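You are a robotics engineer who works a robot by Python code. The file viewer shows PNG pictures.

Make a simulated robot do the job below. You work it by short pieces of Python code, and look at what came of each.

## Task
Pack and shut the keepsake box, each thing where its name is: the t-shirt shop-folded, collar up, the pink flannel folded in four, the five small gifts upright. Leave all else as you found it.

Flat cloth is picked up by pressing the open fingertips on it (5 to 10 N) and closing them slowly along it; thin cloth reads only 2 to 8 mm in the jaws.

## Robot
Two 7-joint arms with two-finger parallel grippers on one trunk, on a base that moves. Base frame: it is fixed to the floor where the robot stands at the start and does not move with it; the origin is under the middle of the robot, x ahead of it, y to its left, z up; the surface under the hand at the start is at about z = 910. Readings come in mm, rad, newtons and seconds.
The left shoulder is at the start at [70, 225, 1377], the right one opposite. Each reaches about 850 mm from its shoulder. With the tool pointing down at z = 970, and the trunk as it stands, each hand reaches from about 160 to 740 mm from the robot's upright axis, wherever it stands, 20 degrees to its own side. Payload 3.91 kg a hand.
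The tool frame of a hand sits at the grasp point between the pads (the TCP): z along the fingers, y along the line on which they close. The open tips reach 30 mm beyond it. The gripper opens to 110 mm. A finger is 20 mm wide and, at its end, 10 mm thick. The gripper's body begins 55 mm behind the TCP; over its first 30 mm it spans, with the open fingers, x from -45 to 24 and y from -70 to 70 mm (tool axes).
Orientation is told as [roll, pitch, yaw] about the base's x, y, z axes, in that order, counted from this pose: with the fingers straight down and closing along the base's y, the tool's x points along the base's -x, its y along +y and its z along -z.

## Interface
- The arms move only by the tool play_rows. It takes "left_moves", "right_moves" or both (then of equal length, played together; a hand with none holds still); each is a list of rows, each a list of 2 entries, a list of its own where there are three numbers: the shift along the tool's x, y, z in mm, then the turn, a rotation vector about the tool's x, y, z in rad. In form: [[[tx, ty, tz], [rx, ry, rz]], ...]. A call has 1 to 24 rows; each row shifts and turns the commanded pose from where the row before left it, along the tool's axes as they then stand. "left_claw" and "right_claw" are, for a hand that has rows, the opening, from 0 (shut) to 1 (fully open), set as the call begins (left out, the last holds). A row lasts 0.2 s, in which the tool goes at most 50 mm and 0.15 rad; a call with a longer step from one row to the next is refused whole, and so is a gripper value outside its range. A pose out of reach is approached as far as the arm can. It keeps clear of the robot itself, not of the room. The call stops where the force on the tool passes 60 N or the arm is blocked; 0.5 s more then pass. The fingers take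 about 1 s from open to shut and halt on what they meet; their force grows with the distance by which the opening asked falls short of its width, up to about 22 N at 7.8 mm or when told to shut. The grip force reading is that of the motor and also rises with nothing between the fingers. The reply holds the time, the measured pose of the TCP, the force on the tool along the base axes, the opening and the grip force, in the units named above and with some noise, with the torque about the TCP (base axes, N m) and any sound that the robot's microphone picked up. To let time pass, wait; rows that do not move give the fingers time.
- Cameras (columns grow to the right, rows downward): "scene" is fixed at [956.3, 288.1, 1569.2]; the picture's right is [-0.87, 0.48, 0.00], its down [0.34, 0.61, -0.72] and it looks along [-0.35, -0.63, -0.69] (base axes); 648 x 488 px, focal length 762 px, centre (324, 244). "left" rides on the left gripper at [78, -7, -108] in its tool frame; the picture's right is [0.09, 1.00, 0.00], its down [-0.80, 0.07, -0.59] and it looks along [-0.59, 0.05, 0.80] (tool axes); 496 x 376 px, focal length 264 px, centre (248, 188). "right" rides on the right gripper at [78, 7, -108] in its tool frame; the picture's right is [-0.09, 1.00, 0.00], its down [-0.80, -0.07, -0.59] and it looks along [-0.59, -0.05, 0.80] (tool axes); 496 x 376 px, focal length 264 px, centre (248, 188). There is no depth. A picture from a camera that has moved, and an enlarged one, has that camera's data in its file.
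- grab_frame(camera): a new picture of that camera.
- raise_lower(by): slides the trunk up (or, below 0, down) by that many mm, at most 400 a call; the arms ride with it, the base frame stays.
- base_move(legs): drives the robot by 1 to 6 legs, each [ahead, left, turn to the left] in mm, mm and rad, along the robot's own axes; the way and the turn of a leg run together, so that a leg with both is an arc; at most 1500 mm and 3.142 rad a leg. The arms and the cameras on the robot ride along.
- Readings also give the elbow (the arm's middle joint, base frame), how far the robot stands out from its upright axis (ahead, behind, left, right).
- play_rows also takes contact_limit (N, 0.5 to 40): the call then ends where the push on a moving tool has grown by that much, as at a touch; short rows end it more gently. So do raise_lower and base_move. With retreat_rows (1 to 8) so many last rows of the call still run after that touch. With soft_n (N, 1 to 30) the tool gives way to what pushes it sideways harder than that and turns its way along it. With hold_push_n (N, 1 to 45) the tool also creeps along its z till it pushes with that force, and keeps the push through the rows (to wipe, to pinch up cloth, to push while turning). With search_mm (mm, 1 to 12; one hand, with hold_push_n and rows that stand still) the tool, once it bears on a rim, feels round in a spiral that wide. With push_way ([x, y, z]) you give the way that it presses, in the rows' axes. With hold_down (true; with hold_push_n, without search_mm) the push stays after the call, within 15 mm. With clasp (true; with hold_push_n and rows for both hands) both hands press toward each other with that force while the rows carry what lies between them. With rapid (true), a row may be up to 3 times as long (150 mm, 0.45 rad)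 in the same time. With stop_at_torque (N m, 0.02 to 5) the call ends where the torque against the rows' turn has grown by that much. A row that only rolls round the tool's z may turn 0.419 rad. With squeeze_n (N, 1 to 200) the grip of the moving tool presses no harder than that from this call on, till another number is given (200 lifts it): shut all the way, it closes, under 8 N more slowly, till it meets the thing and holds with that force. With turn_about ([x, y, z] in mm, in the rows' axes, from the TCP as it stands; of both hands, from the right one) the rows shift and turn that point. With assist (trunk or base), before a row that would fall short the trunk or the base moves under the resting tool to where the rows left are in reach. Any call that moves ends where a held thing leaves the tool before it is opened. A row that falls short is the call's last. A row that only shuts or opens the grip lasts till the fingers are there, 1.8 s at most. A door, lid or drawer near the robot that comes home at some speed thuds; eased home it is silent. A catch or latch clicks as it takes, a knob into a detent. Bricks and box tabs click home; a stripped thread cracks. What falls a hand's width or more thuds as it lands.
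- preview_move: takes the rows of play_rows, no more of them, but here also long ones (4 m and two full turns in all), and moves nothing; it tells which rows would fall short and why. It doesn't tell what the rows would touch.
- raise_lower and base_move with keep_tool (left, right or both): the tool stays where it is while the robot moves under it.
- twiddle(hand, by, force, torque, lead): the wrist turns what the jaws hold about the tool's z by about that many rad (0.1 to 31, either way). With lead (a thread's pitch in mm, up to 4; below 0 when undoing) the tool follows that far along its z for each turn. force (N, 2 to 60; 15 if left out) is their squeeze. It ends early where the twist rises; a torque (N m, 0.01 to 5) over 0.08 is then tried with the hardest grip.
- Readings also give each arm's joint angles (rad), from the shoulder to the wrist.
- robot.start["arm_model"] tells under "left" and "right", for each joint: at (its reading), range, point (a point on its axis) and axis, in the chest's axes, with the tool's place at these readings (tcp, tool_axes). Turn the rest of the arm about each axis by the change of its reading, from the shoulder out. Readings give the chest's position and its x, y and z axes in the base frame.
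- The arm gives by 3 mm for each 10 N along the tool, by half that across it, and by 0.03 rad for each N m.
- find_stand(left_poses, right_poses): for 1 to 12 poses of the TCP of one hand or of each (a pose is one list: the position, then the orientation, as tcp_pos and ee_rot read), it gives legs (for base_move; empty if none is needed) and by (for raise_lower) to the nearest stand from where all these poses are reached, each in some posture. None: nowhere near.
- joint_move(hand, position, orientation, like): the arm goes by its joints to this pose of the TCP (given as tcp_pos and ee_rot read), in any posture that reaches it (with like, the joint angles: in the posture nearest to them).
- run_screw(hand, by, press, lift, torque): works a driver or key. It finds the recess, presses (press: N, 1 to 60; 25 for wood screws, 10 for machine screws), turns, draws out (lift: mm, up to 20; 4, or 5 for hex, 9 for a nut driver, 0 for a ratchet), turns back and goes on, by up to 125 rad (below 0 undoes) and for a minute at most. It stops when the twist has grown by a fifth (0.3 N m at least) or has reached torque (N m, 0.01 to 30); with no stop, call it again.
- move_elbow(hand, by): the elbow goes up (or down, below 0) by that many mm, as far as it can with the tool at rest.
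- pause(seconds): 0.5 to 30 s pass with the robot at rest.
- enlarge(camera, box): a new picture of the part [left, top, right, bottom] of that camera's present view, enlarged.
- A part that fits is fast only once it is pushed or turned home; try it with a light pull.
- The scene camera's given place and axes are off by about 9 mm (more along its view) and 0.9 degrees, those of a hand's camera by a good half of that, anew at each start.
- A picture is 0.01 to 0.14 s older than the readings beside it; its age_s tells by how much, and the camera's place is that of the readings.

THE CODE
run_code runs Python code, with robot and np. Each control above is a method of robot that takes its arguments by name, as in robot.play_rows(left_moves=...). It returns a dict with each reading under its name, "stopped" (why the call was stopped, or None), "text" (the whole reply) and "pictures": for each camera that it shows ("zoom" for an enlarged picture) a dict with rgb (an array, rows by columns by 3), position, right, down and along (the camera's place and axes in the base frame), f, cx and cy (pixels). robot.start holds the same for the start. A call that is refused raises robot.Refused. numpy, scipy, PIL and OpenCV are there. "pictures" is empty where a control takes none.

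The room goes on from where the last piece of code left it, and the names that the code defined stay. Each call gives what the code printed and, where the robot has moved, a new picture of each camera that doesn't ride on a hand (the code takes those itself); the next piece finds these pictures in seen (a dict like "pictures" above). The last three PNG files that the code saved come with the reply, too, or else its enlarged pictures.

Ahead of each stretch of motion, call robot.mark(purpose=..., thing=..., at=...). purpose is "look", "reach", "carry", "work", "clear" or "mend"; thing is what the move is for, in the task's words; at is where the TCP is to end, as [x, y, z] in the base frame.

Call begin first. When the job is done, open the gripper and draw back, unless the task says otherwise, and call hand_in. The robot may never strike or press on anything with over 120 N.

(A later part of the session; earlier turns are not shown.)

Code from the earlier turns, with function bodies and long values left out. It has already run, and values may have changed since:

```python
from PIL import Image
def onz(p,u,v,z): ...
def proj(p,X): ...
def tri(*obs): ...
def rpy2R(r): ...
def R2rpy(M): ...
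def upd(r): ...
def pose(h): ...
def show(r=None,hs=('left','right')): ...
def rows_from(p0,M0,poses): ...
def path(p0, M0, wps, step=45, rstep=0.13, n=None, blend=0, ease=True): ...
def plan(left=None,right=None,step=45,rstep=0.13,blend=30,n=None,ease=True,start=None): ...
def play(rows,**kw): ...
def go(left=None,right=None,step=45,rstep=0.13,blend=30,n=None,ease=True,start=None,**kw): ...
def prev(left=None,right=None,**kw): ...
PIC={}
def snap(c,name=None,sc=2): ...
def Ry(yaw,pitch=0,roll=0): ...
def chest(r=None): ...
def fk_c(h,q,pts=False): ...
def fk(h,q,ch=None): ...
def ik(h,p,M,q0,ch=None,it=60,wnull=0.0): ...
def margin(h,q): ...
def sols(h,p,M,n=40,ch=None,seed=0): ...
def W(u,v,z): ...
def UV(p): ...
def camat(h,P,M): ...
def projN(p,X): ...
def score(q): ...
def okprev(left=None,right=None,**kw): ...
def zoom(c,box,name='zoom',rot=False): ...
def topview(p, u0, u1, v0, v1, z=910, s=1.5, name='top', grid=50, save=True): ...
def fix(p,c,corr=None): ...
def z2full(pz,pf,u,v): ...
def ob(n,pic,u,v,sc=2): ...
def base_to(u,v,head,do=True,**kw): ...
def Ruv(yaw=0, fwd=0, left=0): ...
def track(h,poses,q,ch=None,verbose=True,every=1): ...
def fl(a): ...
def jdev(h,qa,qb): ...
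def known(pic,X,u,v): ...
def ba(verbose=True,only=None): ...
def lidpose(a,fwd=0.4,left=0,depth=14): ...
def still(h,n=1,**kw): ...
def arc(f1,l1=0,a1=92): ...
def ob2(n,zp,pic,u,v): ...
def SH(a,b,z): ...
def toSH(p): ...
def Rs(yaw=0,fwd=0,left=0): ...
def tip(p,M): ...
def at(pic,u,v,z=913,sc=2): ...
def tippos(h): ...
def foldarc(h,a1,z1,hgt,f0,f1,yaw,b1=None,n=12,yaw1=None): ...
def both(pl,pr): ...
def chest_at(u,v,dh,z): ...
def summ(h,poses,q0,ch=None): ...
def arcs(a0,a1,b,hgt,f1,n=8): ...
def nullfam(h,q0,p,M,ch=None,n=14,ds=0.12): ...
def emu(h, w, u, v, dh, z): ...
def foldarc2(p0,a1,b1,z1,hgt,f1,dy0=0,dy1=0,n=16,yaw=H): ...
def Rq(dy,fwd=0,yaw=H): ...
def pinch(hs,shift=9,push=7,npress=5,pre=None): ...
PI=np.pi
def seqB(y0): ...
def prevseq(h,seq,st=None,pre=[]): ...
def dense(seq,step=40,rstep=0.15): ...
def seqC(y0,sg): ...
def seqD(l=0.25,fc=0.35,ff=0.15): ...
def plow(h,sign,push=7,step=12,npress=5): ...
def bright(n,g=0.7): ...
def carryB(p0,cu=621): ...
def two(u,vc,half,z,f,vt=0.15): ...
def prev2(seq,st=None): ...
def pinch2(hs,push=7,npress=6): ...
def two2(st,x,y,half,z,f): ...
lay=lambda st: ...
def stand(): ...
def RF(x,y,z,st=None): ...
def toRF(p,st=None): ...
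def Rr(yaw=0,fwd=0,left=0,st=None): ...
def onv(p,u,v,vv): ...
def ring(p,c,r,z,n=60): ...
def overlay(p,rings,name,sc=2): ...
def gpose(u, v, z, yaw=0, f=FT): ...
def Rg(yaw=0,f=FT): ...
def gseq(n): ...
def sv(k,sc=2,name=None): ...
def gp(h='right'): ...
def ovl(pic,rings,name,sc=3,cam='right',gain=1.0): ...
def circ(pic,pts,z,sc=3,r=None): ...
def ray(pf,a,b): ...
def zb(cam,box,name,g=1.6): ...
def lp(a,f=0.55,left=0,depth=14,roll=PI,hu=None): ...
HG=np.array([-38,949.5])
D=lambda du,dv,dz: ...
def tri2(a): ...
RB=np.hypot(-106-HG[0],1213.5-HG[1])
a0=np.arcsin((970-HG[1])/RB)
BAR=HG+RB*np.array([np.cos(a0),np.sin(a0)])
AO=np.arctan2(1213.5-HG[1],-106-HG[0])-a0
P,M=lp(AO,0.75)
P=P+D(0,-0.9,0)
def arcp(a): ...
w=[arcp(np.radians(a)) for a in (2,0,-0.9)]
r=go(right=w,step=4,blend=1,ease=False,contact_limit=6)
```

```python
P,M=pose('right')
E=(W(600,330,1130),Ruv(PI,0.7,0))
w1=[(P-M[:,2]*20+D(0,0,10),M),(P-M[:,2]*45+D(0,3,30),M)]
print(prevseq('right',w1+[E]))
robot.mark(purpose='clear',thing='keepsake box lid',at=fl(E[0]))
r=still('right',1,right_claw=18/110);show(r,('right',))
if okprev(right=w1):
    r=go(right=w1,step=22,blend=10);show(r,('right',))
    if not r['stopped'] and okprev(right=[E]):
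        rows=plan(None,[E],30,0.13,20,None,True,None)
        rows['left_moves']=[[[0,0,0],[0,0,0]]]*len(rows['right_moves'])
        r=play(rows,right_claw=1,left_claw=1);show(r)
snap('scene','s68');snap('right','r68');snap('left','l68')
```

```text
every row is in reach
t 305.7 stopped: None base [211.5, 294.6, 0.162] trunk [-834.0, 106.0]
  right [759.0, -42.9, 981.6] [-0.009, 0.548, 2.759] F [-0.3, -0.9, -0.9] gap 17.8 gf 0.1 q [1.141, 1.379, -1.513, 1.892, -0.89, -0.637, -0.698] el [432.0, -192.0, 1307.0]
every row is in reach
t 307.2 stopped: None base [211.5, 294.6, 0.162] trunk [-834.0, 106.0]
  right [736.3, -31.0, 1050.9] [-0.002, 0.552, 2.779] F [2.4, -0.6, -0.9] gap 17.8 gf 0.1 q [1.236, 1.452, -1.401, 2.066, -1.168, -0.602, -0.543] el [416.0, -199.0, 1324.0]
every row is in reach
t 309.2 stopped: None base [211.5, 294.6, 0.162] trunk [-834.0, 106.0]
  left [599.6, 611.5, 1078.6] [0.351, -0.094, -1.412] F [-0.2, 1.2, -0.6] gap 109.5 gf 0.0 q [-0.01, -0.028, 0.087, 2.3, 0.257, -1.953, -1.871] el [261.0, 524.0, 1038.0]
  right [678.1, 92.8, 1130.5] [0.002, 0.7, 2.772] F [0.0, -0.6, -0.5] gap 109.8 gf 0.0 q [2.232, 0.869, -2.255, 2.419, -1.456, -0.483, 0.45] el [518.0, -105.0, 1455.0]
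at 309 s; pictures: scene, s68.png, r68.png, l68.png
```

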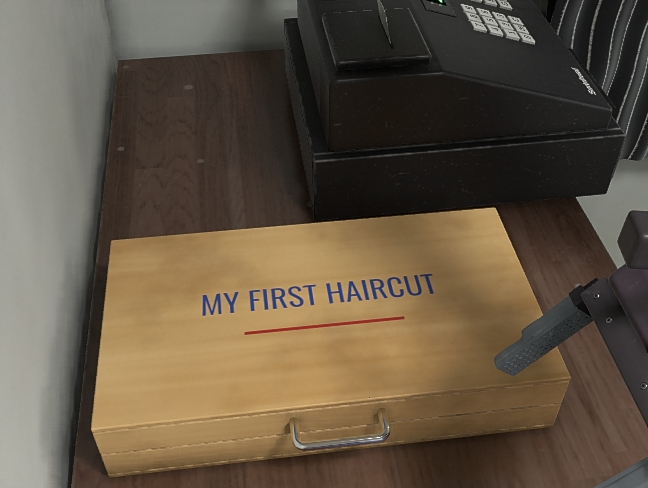

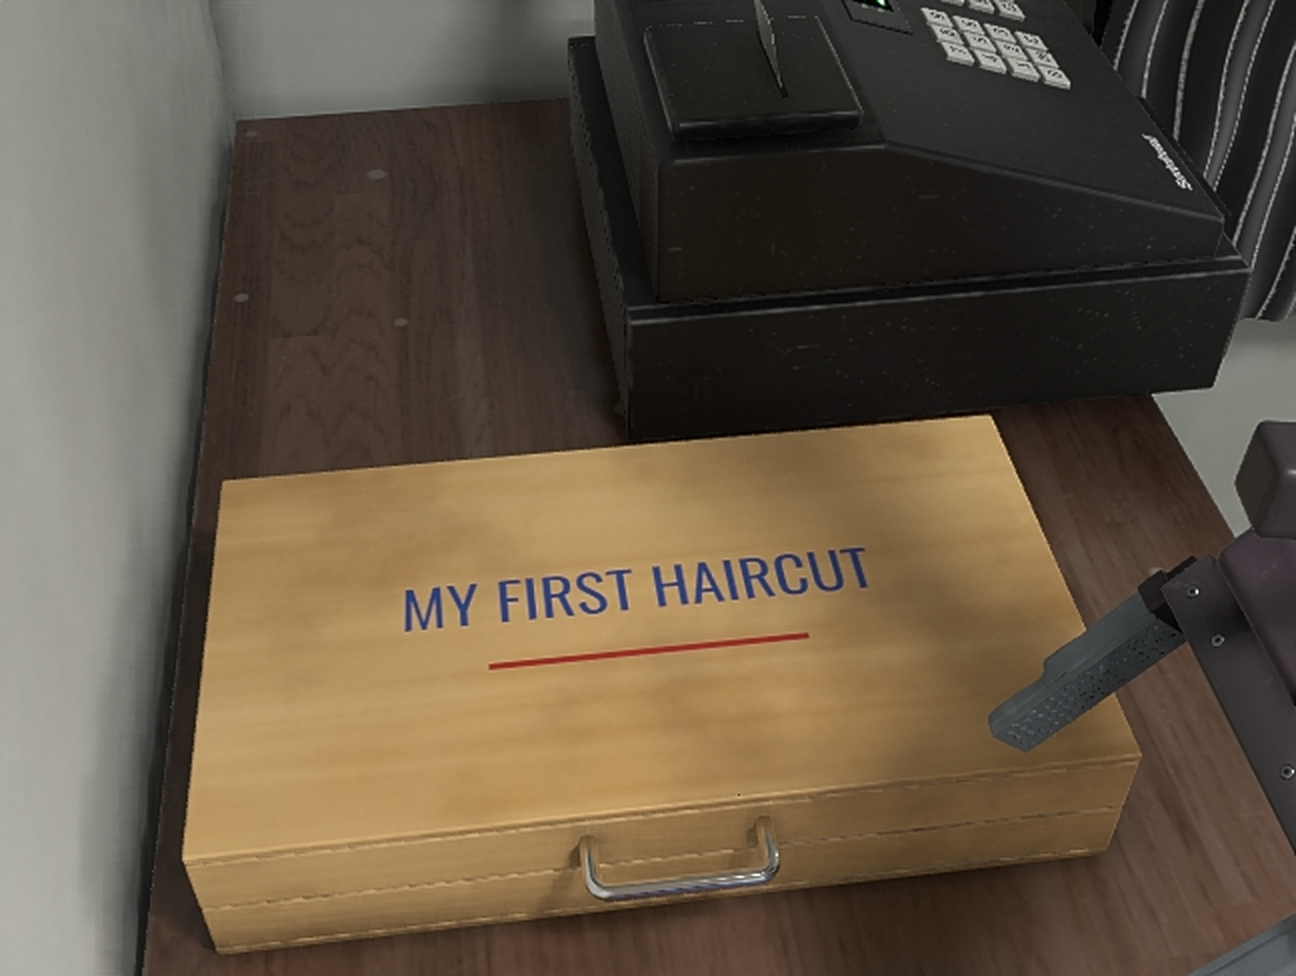

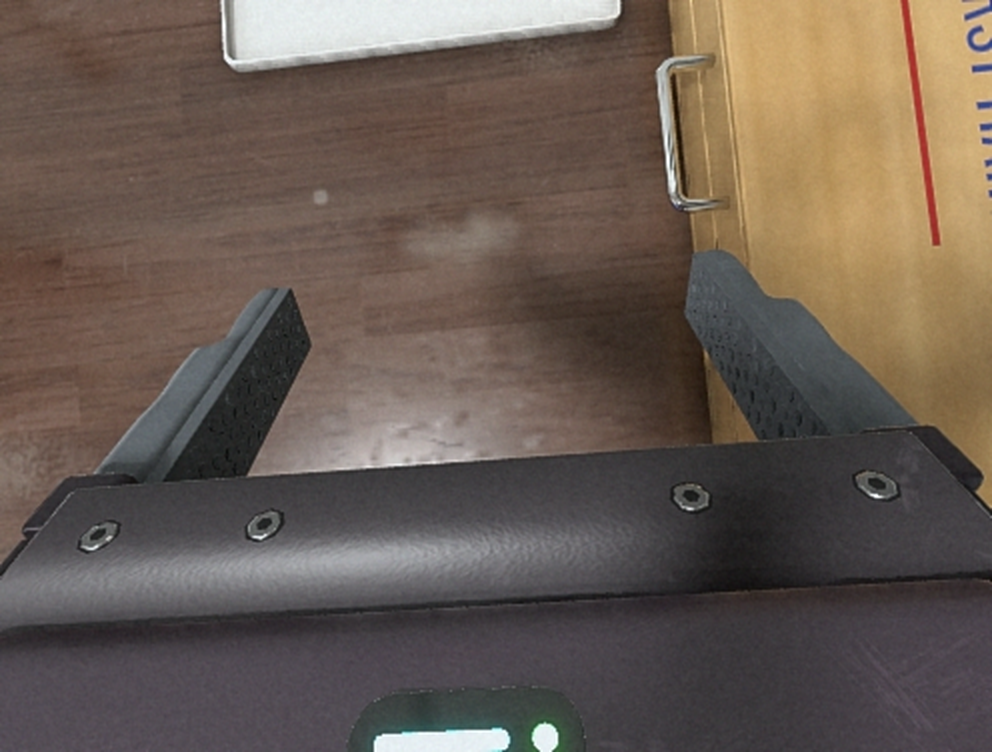

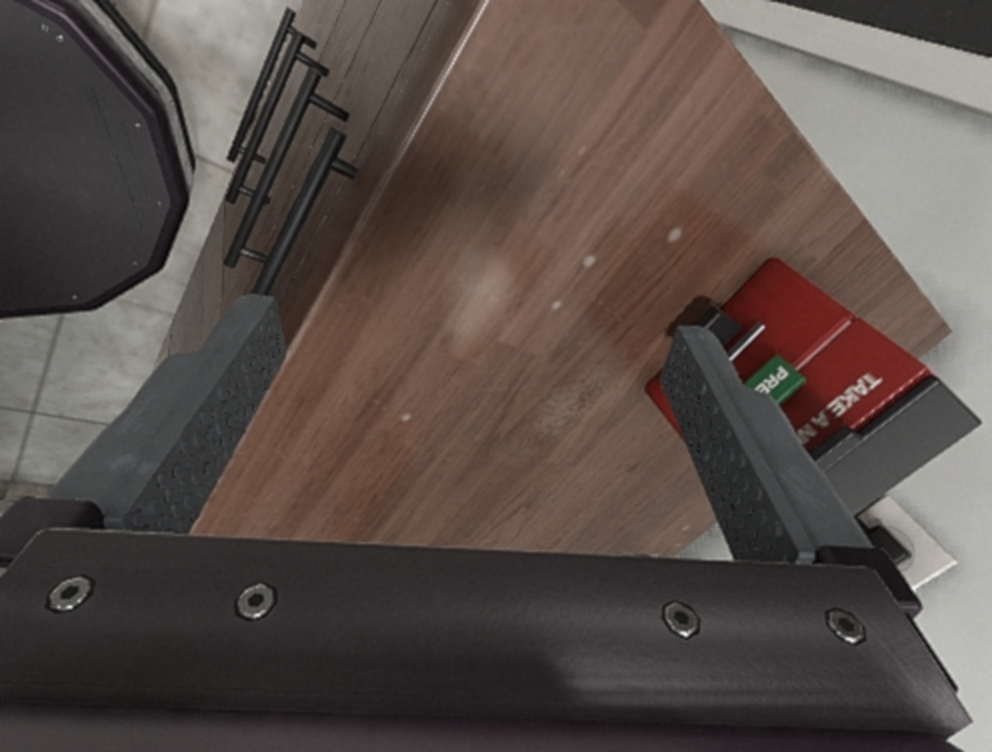

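```python
a=robot.start['pictures']['scene']['rgb'];b=PIC['s68']['rgb']
Image.fromarray(np.hstack([a,b])).save('cmp.png')
Image.fromarray(((a.astype(int)+b)//2).astype(np.uint8)).resize((1296,976),Image.LANCZOS).save('blend.png')
```

```text
at 309 s; pictures: cmp.png, blend.png
```

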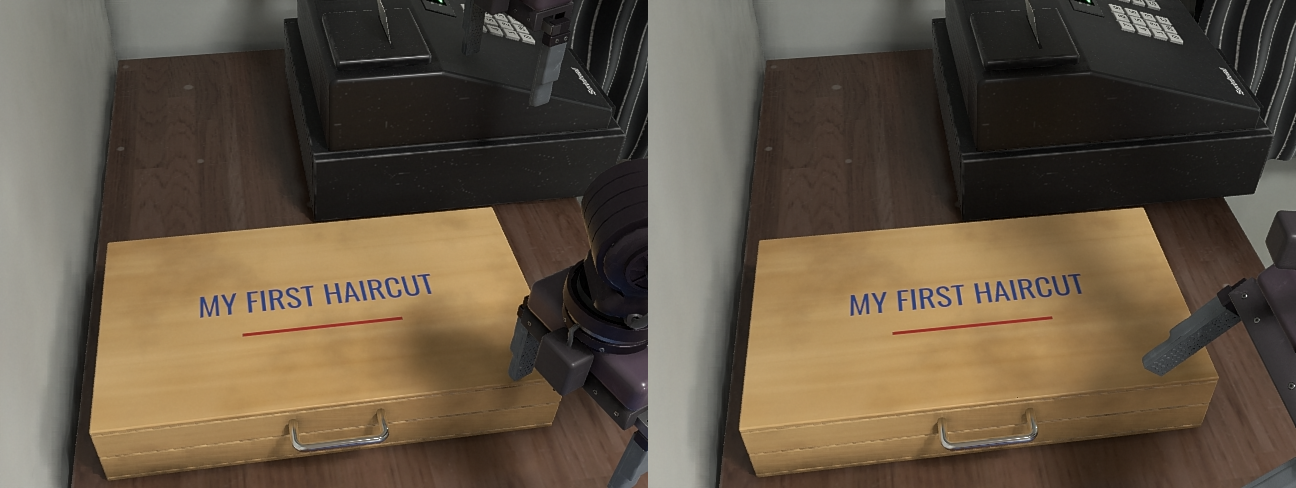

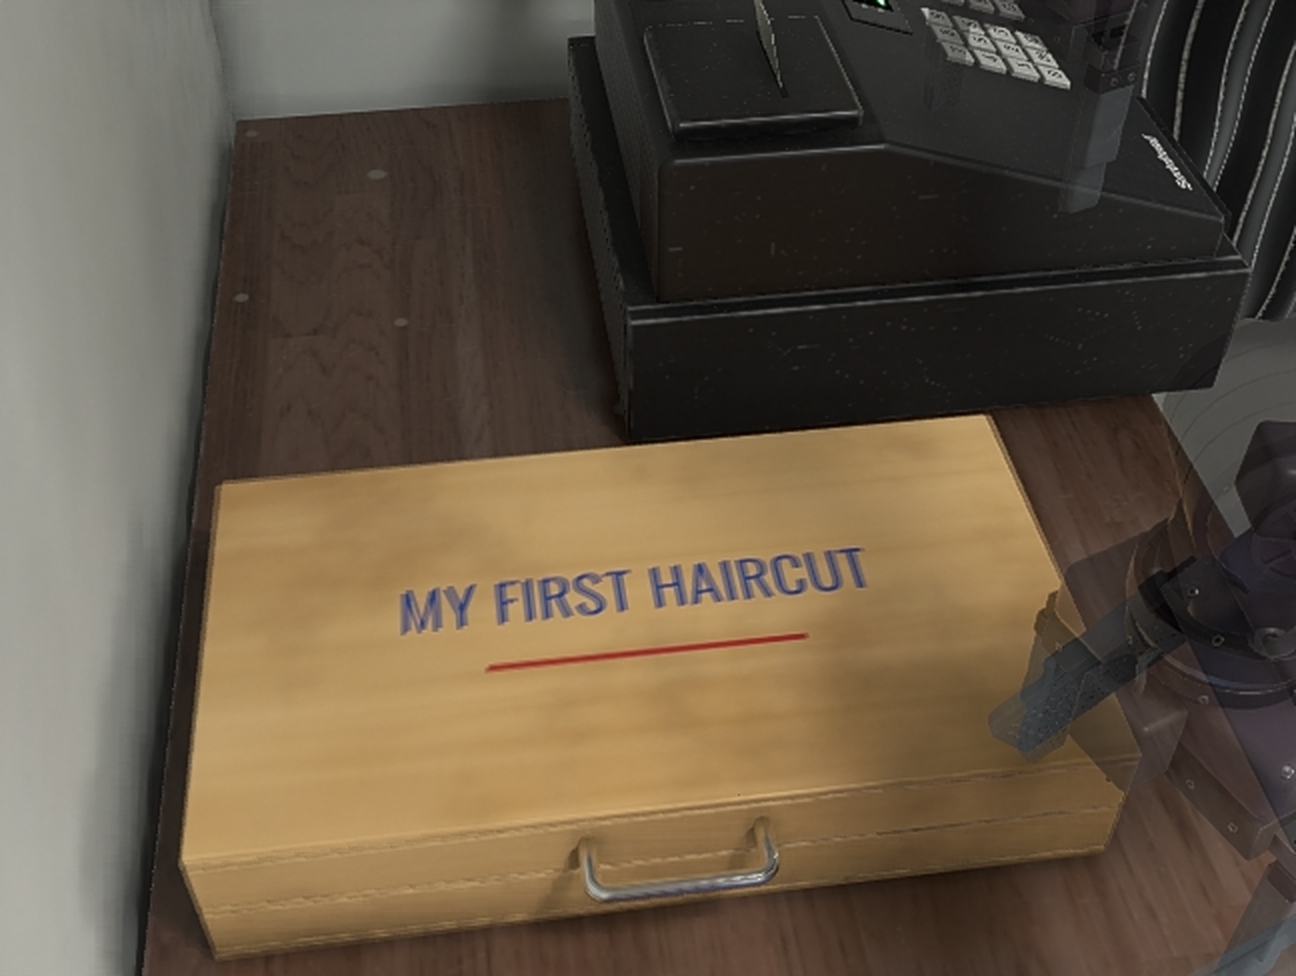

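Request:
hand_in()

```text
Handed in.
```

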